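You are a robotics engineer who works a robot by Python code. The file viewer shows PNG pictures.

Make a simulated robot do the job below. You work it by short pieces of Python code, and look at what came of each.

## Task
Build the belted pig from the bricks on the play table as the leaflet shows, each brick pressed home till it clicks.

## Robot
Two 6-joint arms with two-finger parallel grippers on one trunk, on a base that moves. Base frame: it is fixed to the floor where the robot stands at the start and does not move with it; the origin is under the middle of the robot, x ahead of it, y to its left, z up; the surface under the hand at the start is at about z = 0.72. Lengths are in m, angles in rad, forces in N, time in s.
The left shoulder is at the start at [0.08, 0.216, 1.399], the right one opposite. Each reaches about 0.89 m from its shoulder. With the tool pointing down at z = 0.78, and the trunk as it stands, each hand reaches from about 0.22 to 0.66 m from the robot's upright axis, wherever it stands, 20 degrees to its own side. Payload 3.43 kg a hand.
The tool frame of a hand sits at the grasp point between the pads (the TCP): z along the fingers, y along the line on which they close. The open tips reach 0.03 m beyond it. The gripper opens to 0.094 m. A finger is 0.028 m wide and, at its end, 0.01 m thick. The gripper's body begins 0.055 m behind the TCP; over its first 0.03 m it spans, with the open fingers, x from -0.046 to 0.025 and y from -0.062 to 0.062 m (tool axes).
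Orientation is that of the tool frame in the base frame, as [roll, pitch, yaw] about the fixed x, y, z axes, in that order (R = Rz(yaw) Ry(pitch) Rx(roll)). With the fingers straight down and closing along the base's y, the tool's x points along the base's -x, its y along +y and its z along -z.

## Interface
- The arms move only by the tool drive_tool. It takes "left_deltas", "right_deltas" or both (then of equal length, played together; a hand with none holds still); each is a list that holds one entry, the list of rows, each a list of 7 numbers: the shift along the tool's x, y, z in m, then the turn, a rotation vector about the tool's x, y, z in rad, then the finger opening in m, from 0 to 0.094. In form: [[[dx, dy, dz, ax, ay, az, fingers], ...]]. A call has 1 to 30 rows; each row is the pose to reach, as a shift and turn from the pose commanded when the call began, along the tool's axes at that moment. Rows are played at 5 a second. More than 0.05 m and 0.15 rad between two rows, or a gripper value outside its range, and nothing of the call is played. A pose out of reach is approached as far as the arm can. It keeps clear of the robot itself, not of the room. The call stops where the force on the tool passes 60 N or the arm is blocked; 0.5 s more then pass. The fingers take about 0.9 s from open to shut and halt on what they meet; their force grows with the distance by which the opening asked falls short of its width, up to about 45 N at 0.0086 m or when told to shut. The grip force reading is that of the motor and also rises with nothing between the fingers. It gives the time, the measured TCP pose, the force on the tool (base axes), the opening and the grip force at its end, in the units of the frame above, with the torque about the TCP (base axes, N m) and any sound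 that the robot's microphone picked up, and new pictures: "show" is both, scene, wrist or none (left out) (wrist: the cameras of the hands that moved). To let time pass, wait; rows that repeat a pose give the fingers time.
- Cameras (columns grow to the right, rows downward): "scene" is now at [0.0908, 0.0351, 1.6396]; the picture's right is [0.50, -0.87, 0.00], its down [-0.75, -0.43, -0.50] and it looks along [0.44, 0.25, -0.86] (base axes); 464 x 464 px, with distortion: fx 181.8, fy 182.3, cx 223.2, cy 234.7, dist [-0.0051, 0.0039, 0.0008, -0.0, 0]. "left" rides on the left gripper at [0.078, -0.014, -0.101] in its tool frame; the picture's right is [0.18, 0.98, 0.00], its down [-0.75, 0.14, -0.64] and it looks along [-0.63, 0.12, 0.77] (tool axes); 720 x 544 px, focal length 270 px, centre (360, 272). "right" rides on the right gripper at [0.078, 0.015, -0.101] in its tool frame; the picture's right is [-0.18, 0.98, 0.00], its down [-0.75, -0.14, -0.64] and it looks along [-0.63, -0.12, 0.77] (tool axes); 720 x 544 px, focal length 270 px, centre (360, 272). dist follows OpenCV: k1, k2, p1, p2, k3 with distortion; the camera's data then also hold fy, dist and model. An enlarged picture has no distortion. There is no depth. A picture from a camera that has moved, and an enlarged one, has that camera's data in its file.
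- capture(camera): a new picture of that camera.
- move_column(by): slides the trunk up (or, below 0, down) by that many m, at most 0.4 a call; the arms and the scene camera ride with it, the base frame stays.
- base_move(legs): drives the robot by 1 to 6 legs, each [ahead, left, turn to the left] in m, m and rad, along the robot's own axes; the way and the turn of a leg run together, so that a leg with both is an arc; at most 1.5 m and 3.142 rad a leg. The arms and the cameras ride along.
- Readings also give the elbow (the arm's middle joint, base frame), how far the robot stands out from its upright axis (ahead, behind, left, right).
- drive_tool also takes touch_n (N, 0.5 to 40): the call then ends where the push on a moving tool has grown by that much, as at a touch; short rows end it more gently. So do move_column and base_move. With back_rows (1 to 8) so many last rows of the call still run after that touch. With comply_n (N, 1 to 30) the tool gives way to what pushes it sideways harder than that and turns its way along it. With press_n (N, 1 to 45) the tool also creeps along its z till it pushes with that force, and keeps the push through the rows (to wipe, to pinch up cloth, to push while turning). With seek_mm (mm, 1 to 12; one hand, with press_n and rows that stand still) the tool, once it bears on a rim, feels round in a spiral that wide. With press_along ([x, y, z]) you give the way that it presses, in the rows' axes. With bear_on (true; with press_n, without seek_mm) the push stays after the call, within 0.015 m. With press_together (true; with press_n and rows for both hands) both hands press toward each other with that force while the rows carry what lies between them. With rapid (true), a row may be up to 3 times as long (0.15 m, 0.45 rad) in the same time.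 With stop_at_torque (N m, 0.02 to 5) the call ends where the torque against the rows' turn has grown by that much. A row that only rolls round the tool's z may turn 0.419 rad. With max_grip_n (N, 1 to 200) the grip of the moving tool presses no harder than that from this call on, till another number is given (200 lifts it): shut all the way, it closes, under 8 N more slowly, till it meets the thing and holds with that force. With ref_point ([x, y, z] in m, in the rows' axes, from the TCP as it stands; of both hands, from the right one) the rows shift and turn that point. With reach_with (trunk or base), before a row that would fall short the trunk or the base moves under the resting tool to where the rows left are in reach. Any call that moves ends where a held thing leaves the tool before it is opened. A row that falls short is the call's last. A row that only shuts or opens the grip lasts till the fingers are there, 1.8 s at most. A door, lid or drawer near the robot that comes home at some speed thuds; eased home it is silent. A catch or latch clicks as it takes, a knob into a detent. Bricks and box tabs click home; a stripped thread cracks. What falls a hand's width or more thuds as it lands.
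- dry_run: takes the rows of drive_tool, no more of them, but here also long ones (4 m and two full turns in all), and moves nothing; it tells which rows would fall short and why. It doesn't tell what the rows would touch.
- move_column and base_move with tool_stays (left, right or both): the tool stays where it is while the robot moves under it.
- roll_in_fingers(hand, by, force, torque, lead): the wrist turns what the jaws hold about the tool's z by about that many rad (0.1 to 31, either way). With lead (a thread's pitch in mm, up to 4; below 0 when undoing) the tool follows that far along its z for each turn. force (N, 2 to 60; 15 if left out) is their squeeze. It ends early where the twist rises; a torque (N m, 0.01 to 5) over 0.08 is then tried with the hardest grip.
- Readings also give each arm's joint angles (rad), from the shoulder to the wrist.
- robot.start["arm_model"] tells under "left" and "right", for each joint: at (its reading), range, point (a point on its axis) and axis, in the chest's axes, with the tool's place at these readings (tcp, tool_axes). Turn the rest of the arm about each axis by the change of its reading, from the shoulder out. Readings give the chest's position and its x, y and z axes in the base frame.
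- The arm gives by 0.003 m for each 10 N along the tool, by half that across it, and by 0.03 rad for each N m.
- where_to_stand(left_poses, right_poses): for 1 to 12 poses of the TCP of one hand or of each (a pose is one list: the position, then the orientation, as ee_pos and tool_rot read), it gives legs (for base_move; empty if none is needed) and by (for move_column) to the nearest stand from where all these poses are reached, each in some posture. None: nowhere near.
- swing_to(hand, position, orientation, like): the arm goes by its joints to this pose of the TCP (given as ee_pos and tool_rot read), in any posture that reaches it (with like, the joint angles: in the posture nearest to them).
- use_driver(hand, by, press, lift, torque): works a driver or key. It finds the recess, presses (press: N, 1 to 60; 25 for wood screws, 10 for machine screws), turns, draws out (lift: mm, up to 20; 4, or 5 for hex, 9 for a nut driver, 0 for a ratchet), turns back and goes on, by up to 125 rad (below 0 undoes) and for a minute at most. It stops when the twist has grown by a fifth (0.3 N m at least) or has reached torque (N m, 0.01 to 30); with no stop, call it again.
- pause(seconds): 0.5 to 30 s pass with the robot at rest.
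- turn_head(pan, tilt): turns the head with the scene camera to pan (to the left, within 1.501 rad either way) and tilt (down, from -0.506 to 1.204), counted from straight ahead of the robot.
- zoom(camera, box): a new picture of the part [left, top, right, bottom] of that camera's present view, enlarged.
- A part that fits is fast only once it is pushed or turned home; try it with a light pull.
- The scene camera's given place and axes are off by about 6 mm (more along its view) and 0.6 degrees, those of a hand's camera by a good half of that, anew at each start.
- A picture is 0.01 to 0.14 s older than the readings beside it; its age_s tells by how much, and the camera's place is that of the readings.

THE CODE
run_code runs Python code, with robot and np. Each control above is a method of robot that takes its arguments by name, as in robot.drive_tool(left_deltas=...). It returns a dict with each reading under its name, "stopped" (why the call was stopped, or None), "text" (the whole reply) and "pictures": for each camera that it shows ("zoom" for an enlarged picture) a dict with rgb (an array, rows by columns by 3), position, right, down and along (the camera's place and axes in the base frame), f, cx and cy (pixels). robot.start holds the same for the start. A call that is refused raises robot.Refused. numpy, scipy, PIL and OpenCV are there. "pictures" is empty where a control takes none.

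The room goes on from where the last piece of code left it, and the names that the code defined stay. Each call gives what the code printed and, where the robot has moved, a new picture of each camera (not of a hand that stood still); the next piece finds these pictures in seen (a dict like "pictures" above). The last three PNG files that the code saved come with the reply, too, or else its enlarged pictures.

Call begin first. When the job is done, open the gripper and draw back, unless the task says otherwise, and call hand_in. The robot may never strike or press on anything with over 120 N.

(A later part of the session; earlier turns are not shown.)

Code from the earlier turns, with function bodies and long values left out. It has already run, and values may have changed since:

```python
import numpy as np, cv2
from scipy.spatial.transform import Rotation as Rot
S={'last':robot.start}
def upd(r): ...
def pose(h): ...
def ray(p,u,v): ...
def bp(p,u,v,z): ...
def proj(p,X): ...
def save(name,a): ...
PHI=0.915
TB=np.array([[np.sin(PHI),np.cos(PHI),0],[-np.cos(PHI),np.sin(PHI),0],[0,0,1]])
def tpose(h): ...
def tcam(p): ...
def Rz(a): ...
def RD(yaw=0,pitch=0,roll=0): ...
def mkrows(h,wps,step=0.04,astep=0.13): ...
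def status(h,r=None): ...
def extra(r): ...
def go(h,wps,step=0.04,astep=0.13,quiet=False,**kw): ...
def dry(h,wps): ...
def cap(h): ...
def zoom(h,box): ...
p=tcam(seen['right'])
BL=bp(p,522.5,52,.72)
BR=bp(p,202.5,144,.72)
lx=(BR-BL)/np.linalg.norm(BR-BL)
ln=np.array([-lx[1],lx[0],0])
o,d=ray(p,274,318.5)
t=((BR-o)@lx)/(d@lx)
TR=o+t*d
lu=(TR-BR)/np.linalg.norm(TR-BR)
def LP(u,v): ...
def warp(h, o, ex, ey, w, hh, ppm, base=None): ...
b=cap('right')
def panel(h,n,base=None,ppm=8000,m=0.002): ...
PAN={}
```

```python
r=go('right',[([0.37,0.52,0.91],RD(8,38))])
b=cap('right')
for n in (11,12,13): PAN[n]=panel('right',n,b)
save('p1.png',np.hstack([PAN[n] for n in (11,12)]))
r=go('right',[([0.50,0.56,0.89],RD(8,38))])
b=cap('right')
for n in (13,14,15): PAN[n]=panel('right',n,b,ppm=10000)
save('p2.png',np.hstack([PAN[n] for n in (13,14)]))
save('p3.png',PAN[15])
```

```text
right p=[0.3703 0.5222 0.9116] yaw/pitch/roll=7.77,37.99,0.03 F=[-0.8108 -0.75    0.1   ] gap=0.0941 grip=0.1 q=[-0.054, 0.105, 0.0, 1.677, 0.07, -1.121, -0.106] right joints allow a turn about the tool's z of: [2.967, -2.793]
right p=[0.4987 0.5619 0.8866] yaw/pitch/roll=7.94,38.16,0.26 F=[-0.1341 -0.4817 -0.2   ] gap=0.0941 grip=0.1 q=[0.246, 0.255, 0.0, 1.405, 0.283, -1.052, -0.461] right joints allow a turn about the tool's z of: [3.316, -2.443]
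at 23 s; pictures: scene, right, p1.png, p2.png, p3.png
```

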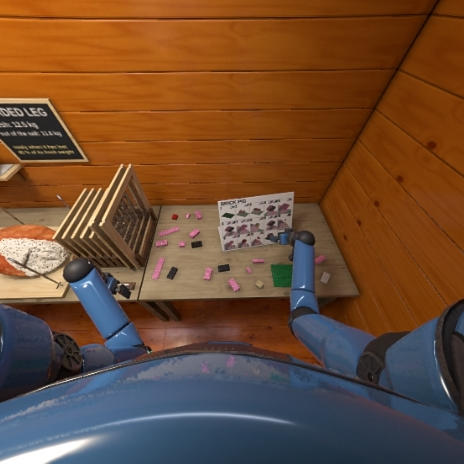

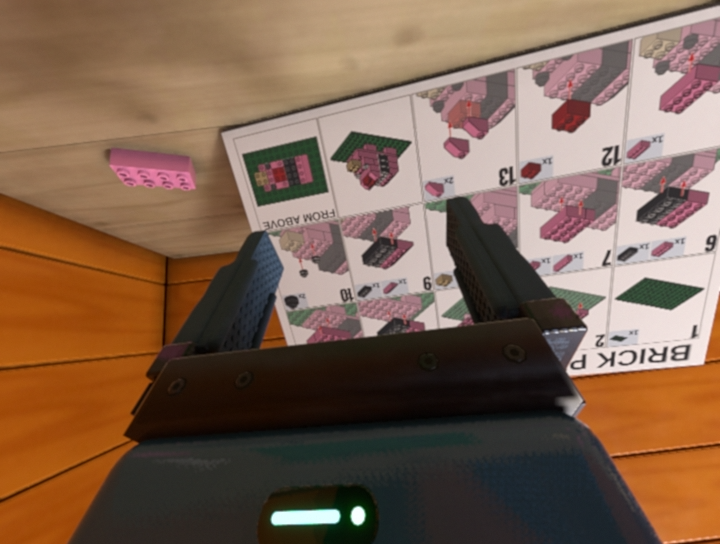

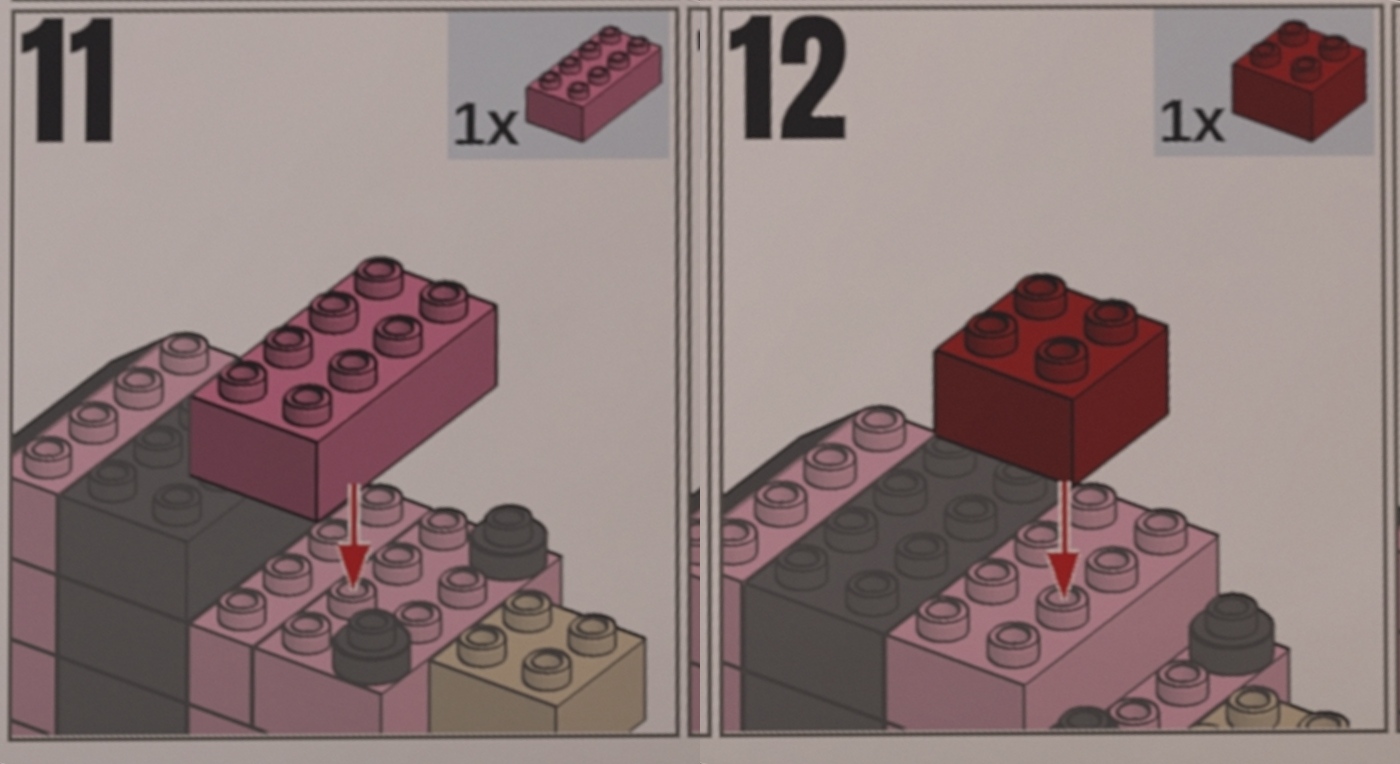

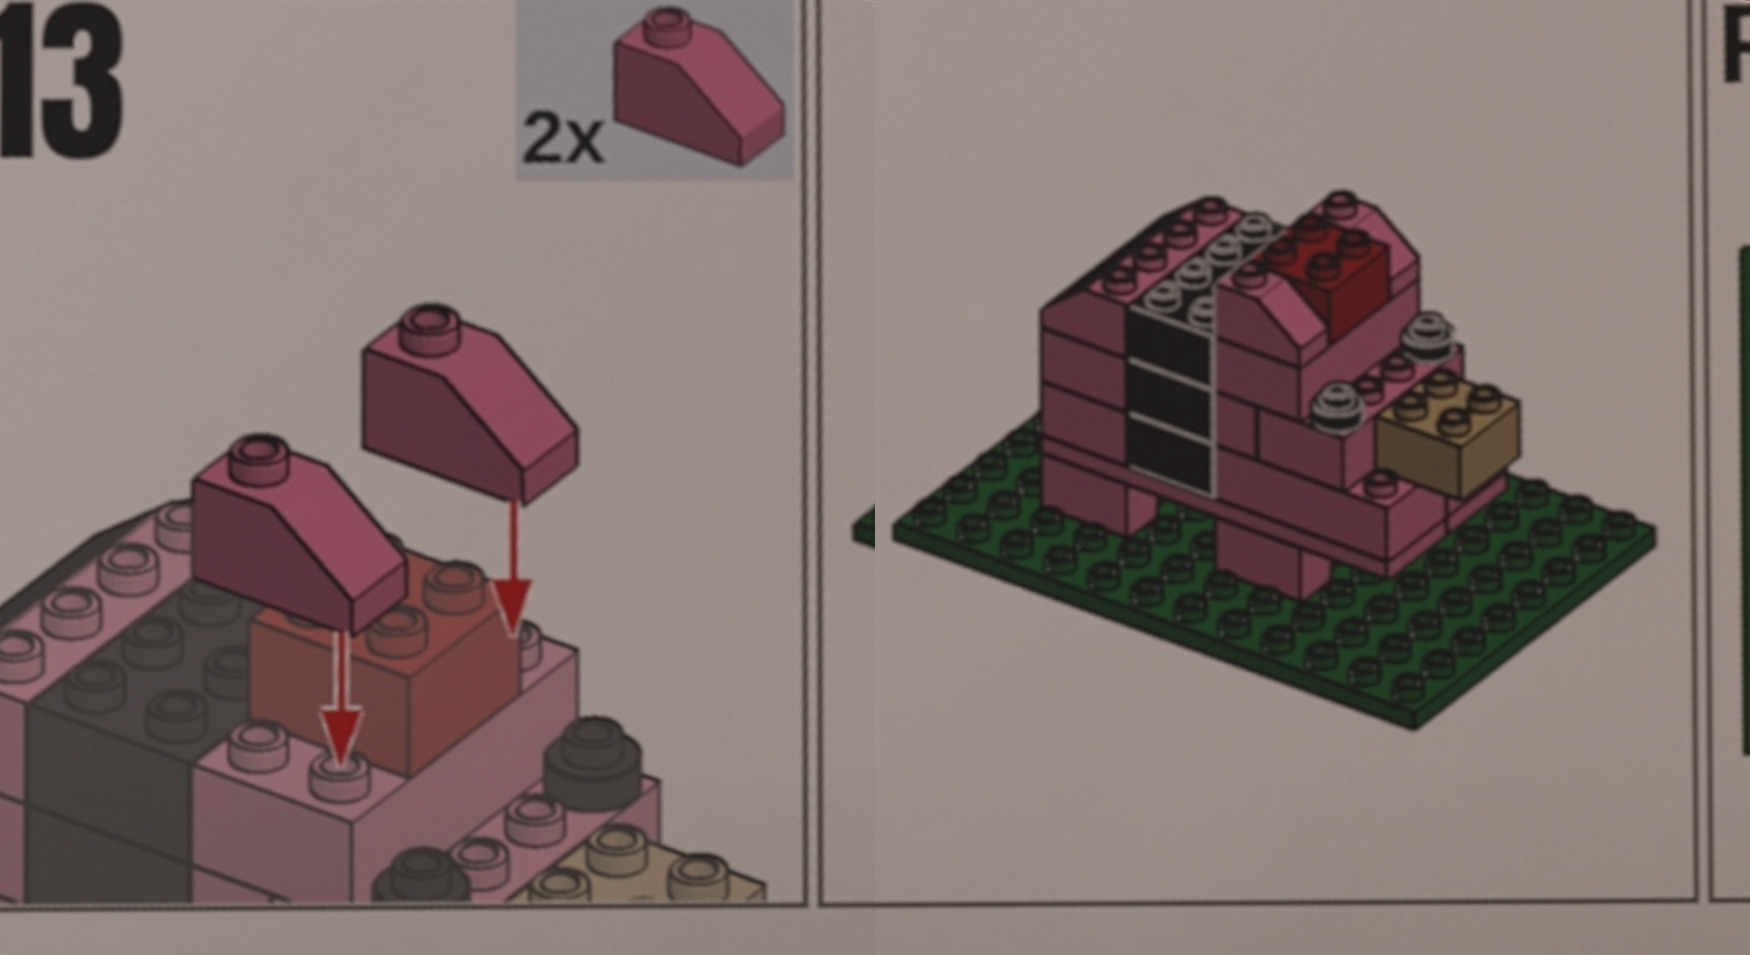

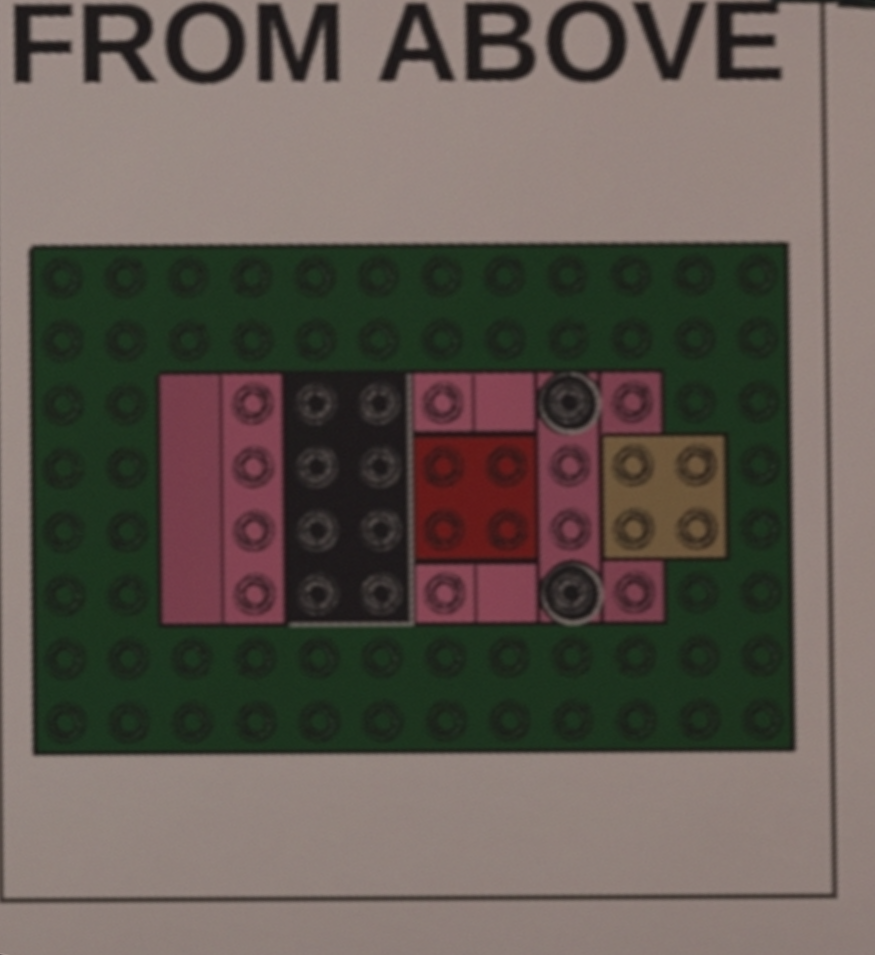

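```python
r=go('right',[([0.50,0.58,1.04],RD(8,45))])
b=cap('right')
for n in (1,2,3,4,5): PAN[n]=panel('right',n,b,m=0.004)
save('p1.png',np.hstack([PAN[n] for n in (4,5)]))
save('p2.png',np.hstack([PAN[n] for n in (1,2,3)]))
```

```text
right p=[0.5019 0.5796 1.044 ] yaw/pitch/roll=8.06,44.35,-0.49 F=[-0.3597 -0.0244  0.    ] gap=0.0941 grip=0.1 q=[0.25, 0.333, 0.0, 1.745, 0.279, -1.351, -0.36] right joints allow a turn about the tool's z of: [3.316, -2.618]
at 24 s; pictures: scene, right, p1.png
```

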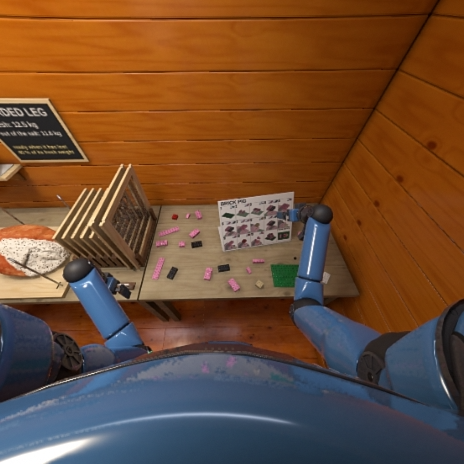

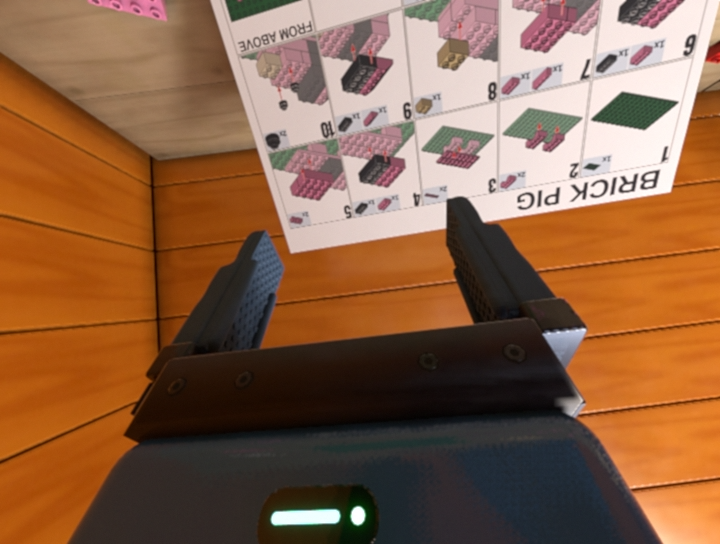

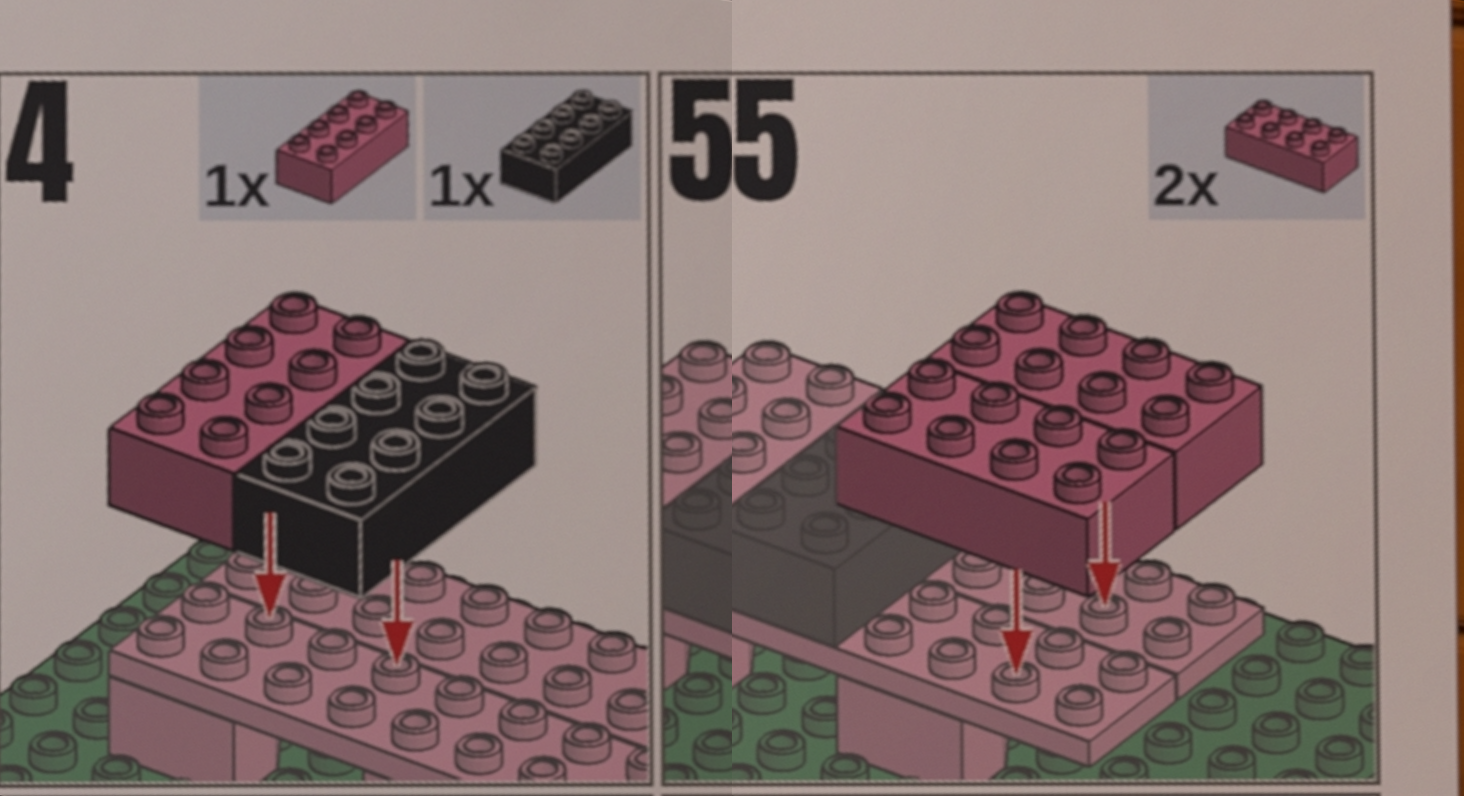

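```python
r=go('right',[([0.52,0.40,0.98],RD(0,15))])
def ortho(h,x0,x1,y0,y1,z=0.739,ppm=2000,base=None):
    return warp(h,np.array([x0,y1,z]),np.array([1.,0,0]),np.array([0,-1.,0]),x1-x0,y1-y0,ppm,base)
def grid(im,x0,y1,ppm,st=0.05):
    im=im.copy(); H,W=im.shape[:2]
    for x in np.arange(np.ceil(x0/st)*st,x0+W/ppm,st):
        u=int((x-x0)*ppm); cv2.line(im,(u,0),(u,12),(255,255,0),1); cv2.putText(im,'%.2f'%x,(u+2,24),0,0.45,(255,255,0),1)
    for y in np.arange(np.floor(y1/st)*st,y1-H/ppm,-st):
        v=int((y1-y)*ppm); cv2.line(im,(0,v),(12,v),(255,255,0),1); cv2.putText(im,'%.2f'%y,(14,v+4),0,0.45,(255,255,0),1)
    return im
sc=cap('scene')
save('p1.png',grid(ortho('scene',-0.25,0.25,0.3,0.95,base=sc,ppm=1600),-0.25,0.95,1600))
save('p2.png',grid(ortho('scene',0.2,0.9,0.3,0.95,base=sc,ppm=1600),0.2,0.95,1600))
```

```text
right p=[0.5192 0.3998 0.9764] yaw/pitch/roll=0.38,15.76,0.38 F=[0.695  0.4086 0.5   ] gap=0.0941 grip=0.2 q=[0.316, 0.087, 0.0, 2.028, 0.099, -1.855, -0.295] right joints allow a turn about the tool's z of: [3.142, -2.618]
at 26 s; pictures: scene, right, p1.png, p2.png
```

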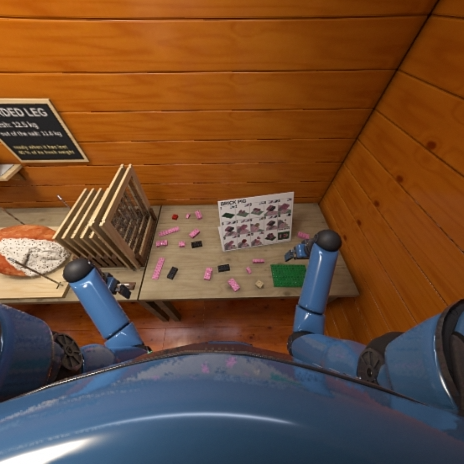

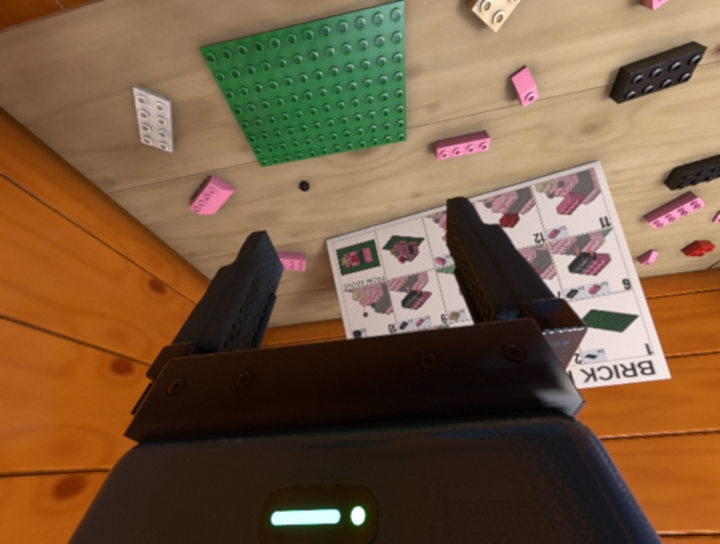

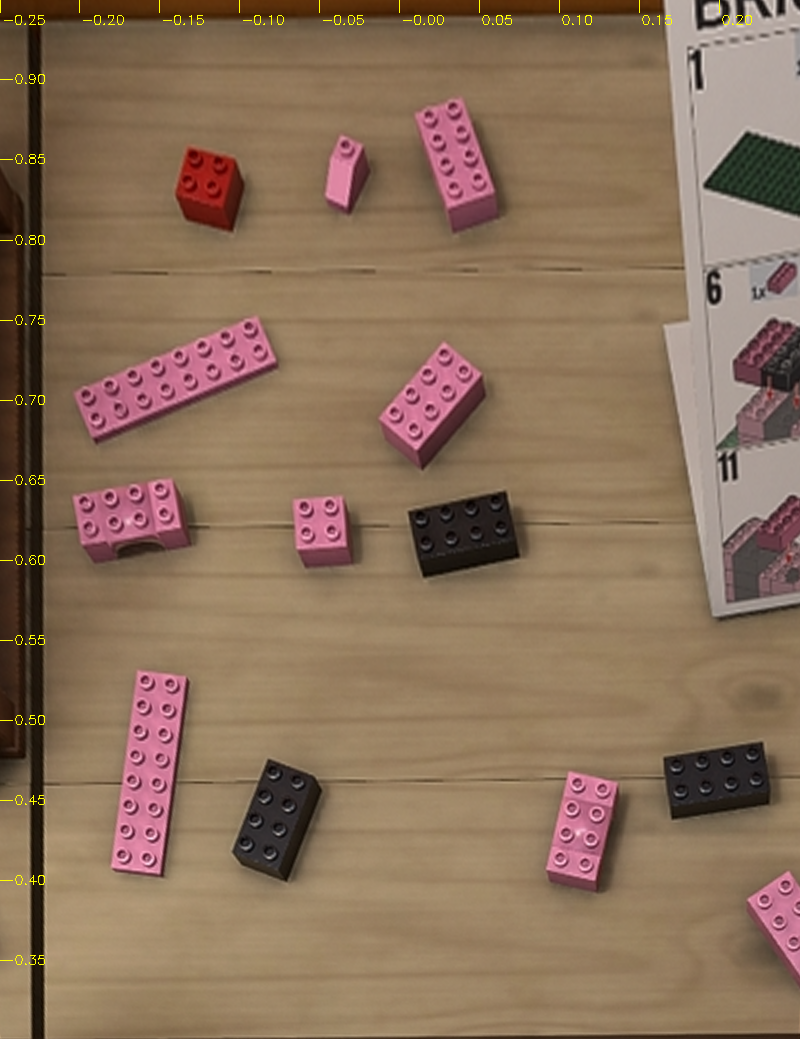

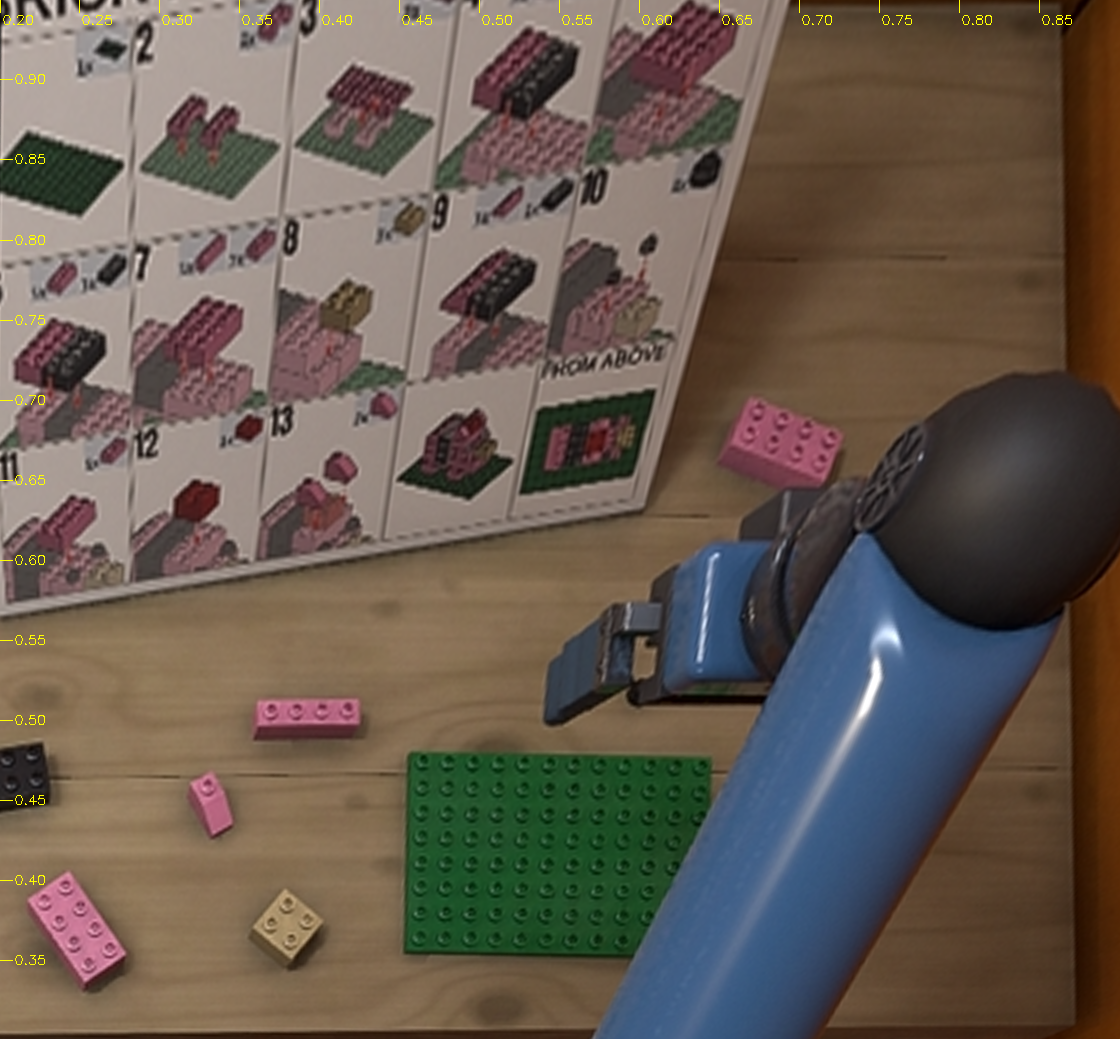

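```python
import time
def bpose(p,R): return [*map(float,TB@np.array(p)),*map(float,Rot.from_matrix(TB@R).as_euler('xyz'))]
def rpos():
    x,y,hd=S['last']['robot x, y, heading']; q=TB.T@np.array([x,y,0]); return np.array([q[0],q[1],np.degrees(hd-PHI)])
print(rpos())
print(robot.where_to_stand(left_poses=[bpose([-0.118,0.84,0.755],RD(0)),bpose([0.035,0.855,0.755],RD(0))])['text'])
print(robot.where_to_stand(right_poses=[bpose([0.69,0.675,0.755],RD(0)),bpose([0.55,0.41,0.755],RD(0))])['text'])
print(robot.where_to_stand(right_poses=[bpose([0.5,0.88,0.755],RD(0))])['text'])
print(dry('right',[([0.70,0.55,0.98],RD(30,35))]))
```

```text
[ 0.1858 -0.0753 -0.5157]
legs: [[0.225, 0.075, 0.0], [0.0, 0.0, -1.047]]
by: -0.2
legs: [[0.225, -0.225, 0.0], [0.0, 0.0, 0.262]]
by: -0.1
legs: [[0.225, -0.225, 0.0], [0.0, 0.0, 1.047]]
by: -0.2
every row is in reach
at 26 s; pictures: scene
```

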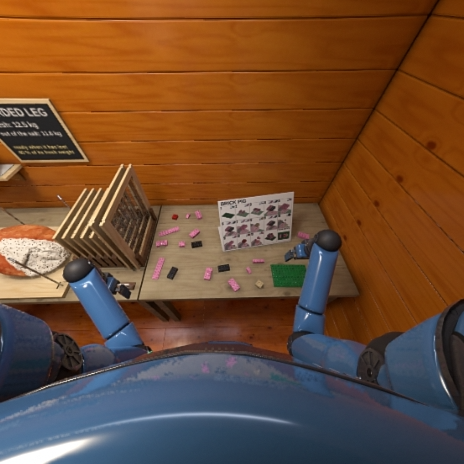

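```python
r=go('right',[([0.70,0.50,1.0],RD(15,30)),([0.72,0.64,1.02],RD(35,35))])
```

```text
right p=[0.7197 0.6305 1.0186] yaw/pitch/roll=33.44,34.49,-0.03 F=[-0.0548 -0.4207 -0.2   ] gap=0.0941 grip=0.0 q=[0.609, 1.129, 0.0, 0.274, 0.597, -1.225, -1.361] right hand out of reach, approached as far as the arm can: row 10 (row 10: the arm is stretched; short by 0.011 m and 0.035 rad) | right joints allow a turn about the tool's z of: [4.363, -1.571]
at 29 s; pictures: scene, right
```

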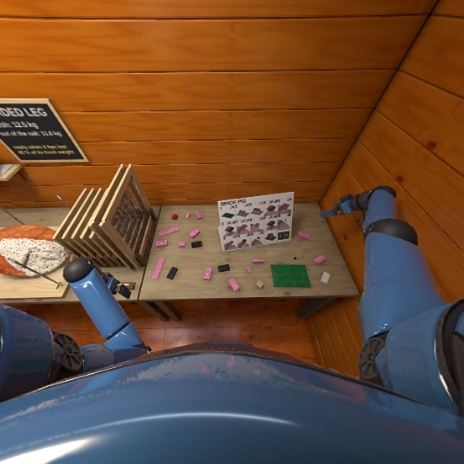

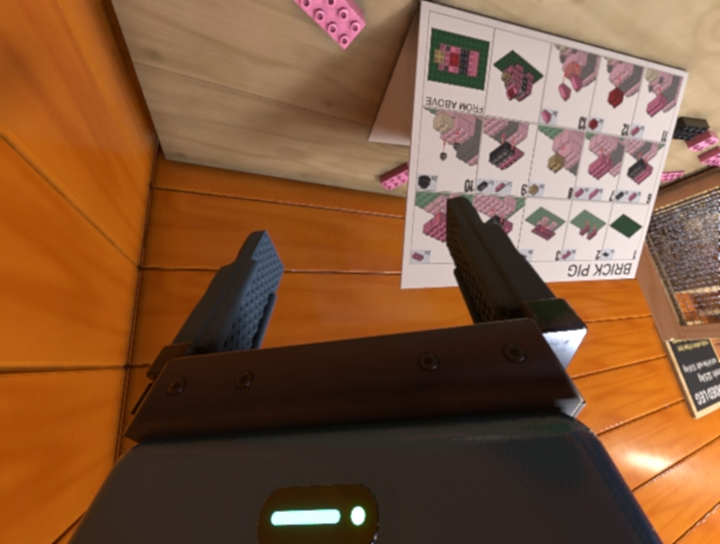

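```python
p=tcam(seen['right']); print(bp(p,398,178,.735), bp(p,369,140,.72), bp(p,162,160,.72))
print(dry('right',[([0.70,0.45,0.98],RD(35,15)),([0.66,0.30,0.92],RD(100,0))]))
r=go('right',[([0.70,0.45,0.98],RD(35,15)),([0.66,0.30,0.92],RD(100,0))])
```

```text
[0.4767 0.9026 0.735 ] [0.5703 0.8431 0.72  ] [0.8848 0.993  0.72  ]
every row is in reach
right p=[0.6579 0.2995 0.9174] yaw/pitch/roll=100.19,0.00,0.15 F=[ 0.5854 -0.4328 -0.9   ] gap=0.0941 grip=0.1 q=[0.696, 0.124, 0.0, 1.817, -0.003, -1.943, -2.457] right joints allow a turn about the tool's z of: [5.411, -0.524]
at 33 s; pictures: scene, right
```

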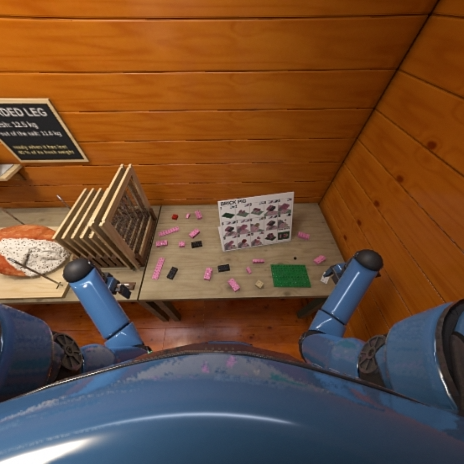

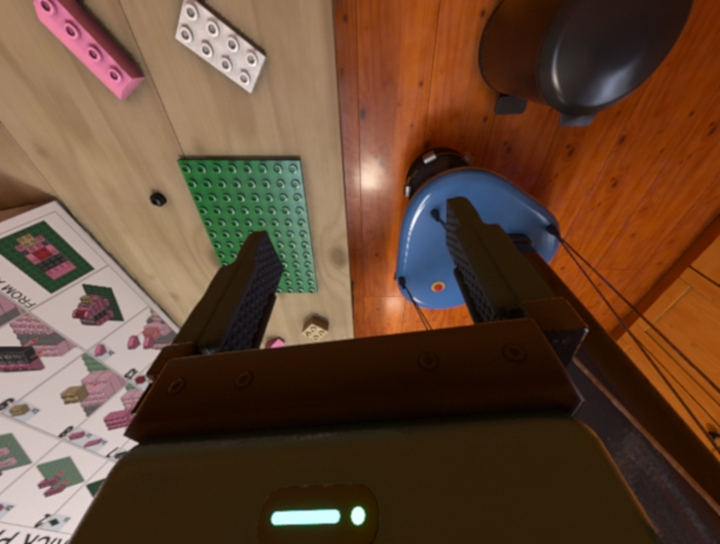

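```python
pA=tcam(seen['right'])
print(bp(pA,398,280,.25),bp(pA,410,205,.25),bp(pA,558,235,.25),bp(pA,430,165,.1))
print(dry('right',[([0.64,0.22,0.90],RD(115,35))]))
r=go('right',[([0.64,0.22,0.90],RD(115,35))])
```

```text
[0.0534 0.1569 0.25  ] [0.3621 0.1452 0.25  ] [ 0.2482 -0.3626  0.25  ] [0.4323 0.0642 0.1   ]
right hand would fall short: row 1, 2 (row 1: joint 5 at its end (1 is at the shoulder); short by 0.028 m and 0.227 rad; the last pose is in reach with the trunk moved by 0.1 m; with reach_with the robot looks for a place from which the rows are in reach)
right p=[0.6571 0.2868 0.9138] yaw/pitch/roll=102.42,5.50,0.89 F=[-0.122   0.1585 -0.8   ] gap=0.0941 grip=0.0 q=[0.738, 0.136, 0.0, 1.785, 0.045, -2.009, -2.52] right hand out of reach, approached as far as the arm can: row 2 (row 2: joint 5 at its end (1 is at the shoulder); short by 0.015 m and 0.105 rad) | right joints allow a turn about the tool's z of: [5.411, -0.349]
at 34 s; pictures: scene, right
```

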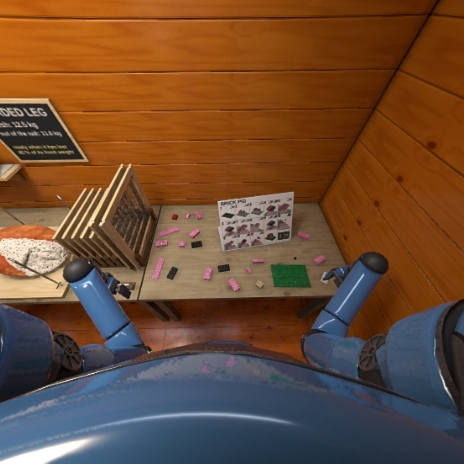

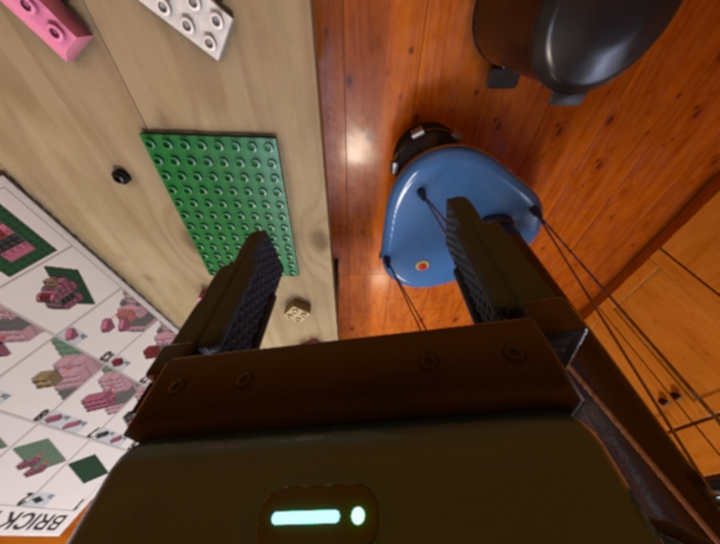

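```python
r=go('right',[([0.66,0.27,0.86],RD(60,0))])
pB=tcam(seen['right']) 
pC=cap('right')
im=pC['rgb'].copy()
rp=rpos()
for dy in (0,0.1,0.15,0.2):
    for z in (0.25,0.5,0.7):
        u,v=proj(pC,[rp[0]+0.0,rp[1]+dy,z]); cv2.circle(im,(int(u),int(v)),3,(0,255,0),-1)
save('p1.png',cv2.resize(im,None,fx=1.6,fy=1.6))
```

```text
right p=[0.6599 0.2695 0.8627] yaw/pitch/roll=60.02,0.23,0.26 F=[-0.0671  0.5792  0.6   ] gap=0.0941 grip=0.1 q=[0.756, 0.04, 0.0, 1.738, 0.005, -1.784, -1.815] right joints allow a turn about the tool's z of: [4.712, -1.047]
at 35 s; pictures: scene, right, p1.png
```

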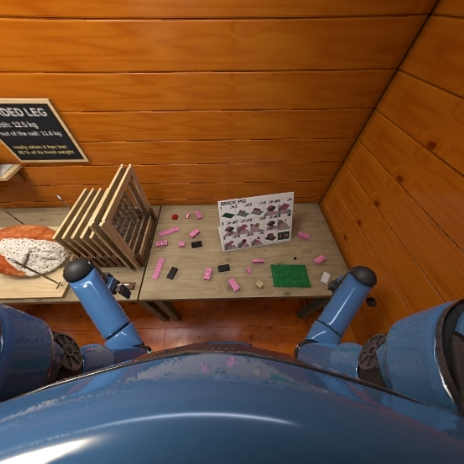

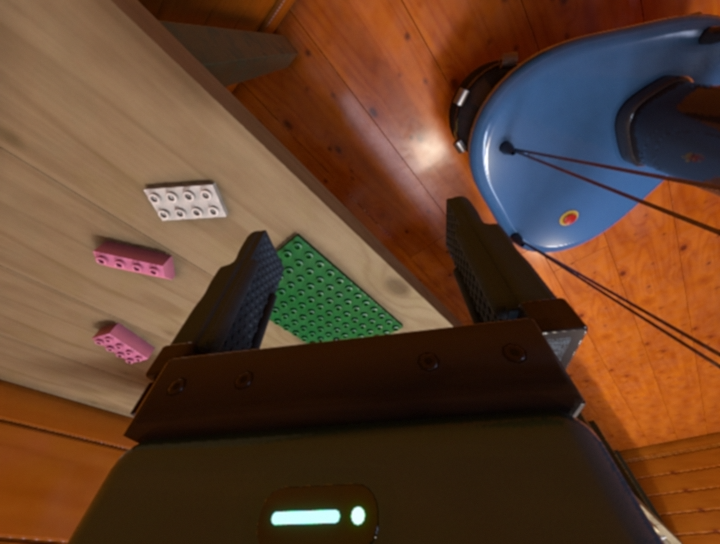

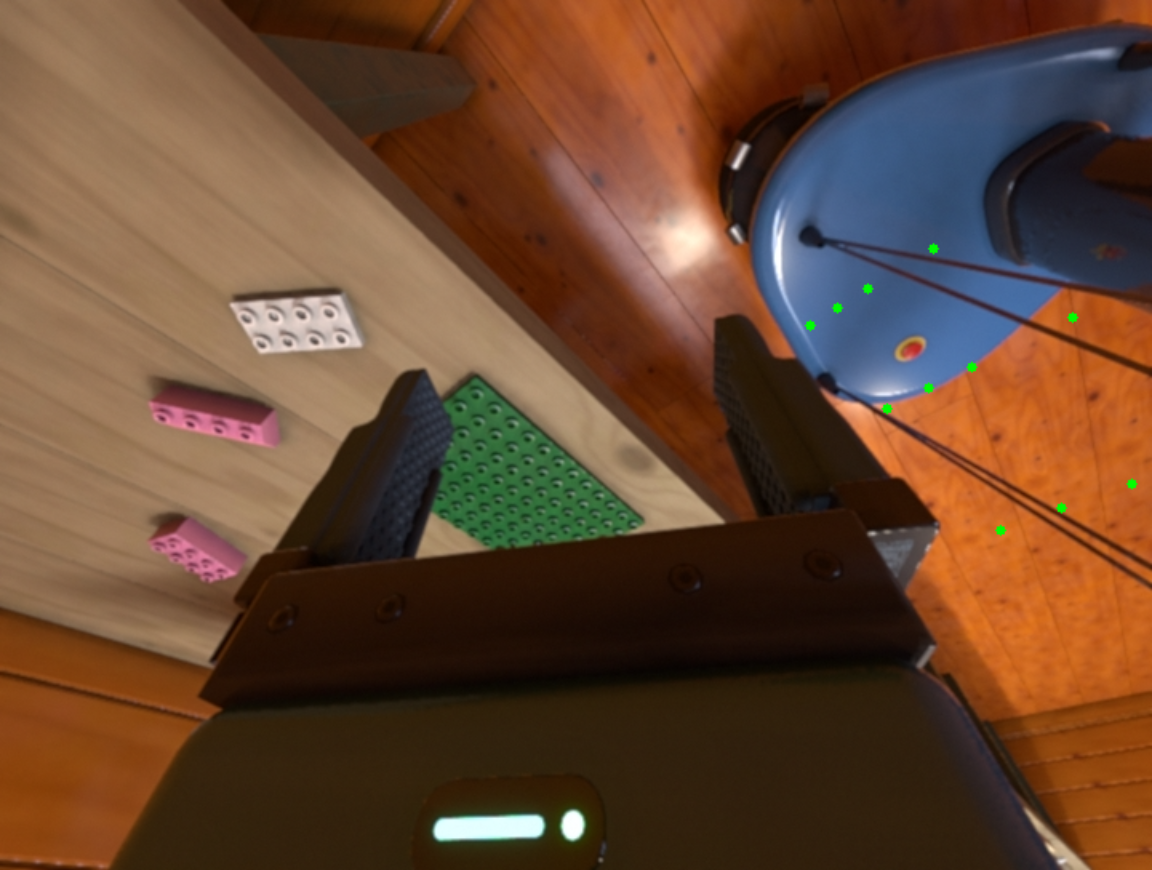

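```python
r=go('right',[([0.43,0.33,0.90],RD(0,0))])
r=upd(robot.base_move(legs=[[0.10,-0.12,0.009]])); print(extra(r), rpos()); print(status('right')); print(status('left'))
```

```text
right p=[0.4292 0.3308 0.8985] yaw/pitch/roll=-0.31,0.23,-0.15 F=[-1.134 -0.494  0.1  ] gap=0.0941 grip=0.0 q=[0.059, -0.061, 0.0, 1.965, -0.003, -1.899, -0.07] right joints allow a turn about the tool's z of: [2.967, -2.793]
 [ 0.3099  0.0255 -0.0573]
right p=[0.5454 0.4336 0.8989] yaw/pitch/roll=0.49,0.40,-0.09 F=[0.1158 0.3414 0.1   ] gap=0.0941 grip=0.0 q=[0.061, -0.061, 0.0, 1.965, -0.002, -1.899, -0.072]
left p=[-0.125   0.362   0.9333] yaw/pitch/roll=0.09,0.06,0.03 F=[ 1.3597  0.0367 -0.9   ] gap=0.0941 grip=0.0 q=[0.707, -0.014, 0.0, 2.026, 0.0, -2.011, -0.705]
at 40 s; pictures: scene, right, left
```

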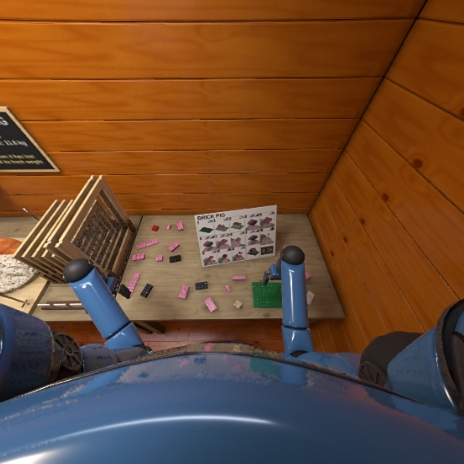

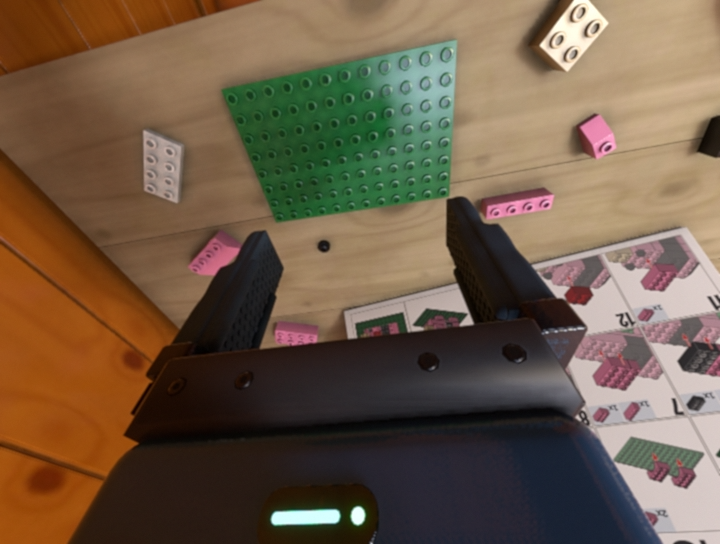

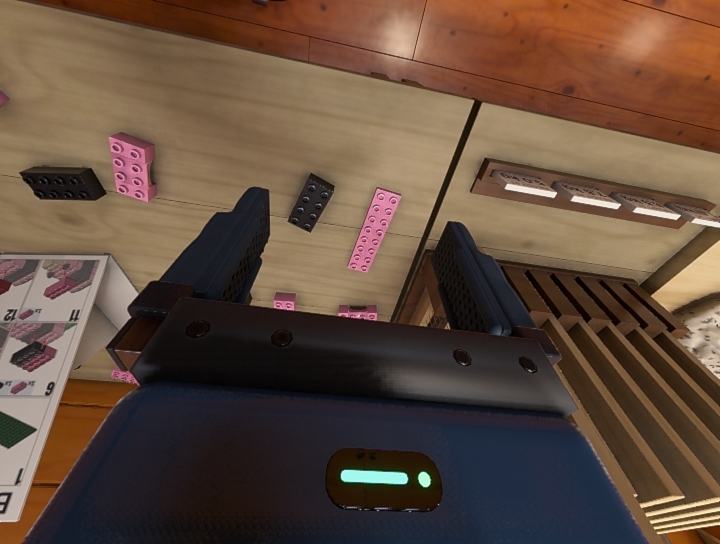

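```python
def settle(h,p,R,g=None,n=2,tol=0.0003):
    for i in range(n):
        q,Q=tpose(h)
        if np.linalg.norm(q-np.array(p))<tol and np.linalg.norm(Rot.from_matrix(Q.T@R).as_rotvec())<0.002: break
        go(h,[(p,R,g),(p,R,g)],quiet=True)
def still(h,t=0.5):
    return upd(robot.pause(seconds=t))
def shot(h,pts,margin=8):
    b=cap(h); uv=proj(b,np.array(pts)); lo=np.maximum(uv.min(0)-margin,0); hi=np.minimum(uv.max(0)+margin,[720,544])
    z=zoom(h,[*lo,*hi]); z['tool']=tpose(h); z['hand']=h; b['tool']=tpose(h); b['hand']=h
    return z
r=go('right',[([0.555,0.45,0.82],RD(0,0))]); still('right'); print(status('right'))
b=cap('right')
PC=[[0.45,0.34,0.726],[0.66,0.34,0.726],[0.66,0.49,0.726],[0.45,0.49,0.726]]
z=shot('right',PC); print({k:v for k,v in z.items() if k!='rgb'}, z['rgb'].shape)
save('p1.png',cv2.resize(z['rgb'],None,fx=2,fy=2))
z2=zoom('right',[300,80,420,170]); save('p2.png',z2['rgb']);print(z2['rgb'].shape,z2['f'])
```

```text
right p=[0.555  0.4501 0.8214] yaw/pitch/roll=0.15,-0.17,0.02 F=[-0.3842  0.3353 -0.2   ] gap=0.0941 grip=0.0 q=[0.087, -0.031, 0.0, 1.689, -0.002, -1.66, -0.093] right joints allow a turn about the tool's z of: [2.967, -2.793]
right p=[0.555  0.4502 0.8211] yaw/pitch/roll=0.15,-0.17,-0.09 F=[-0.372   0.9755  0.7   ] gap=0.0941 grip=0.1 q=[0.087, -0.031, 0.0, 1.688, -0.002, -1.658, -0.093]
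{'position': array([0.5398, 0.3711, 0.9221]), 'right': array([-0.9835,  0.1804, -0.0019]), 'down': array([0.1372, 0.755 , 0.6412]), 'along': array([ 0.1171,  0.6304, -0.7674]), 'f': 449.7, 'cx': 396.5, 'cy': 452.9, 'age_s': 0.027, 'tool': (array([0.555 , 0.4502, 0.8211]), array([[ 0.0026, -1.    ,  0.0016],
       [-1.    , -0.0026, -0.003 ],
       [ 0.003 , -0.0016, -1.    ]])), 'hand': 'right'} (544, 720, 3)
(544, 720, 3) 1620.5
at 42 s; pictures: scene, right, p1.png, p2.png
```

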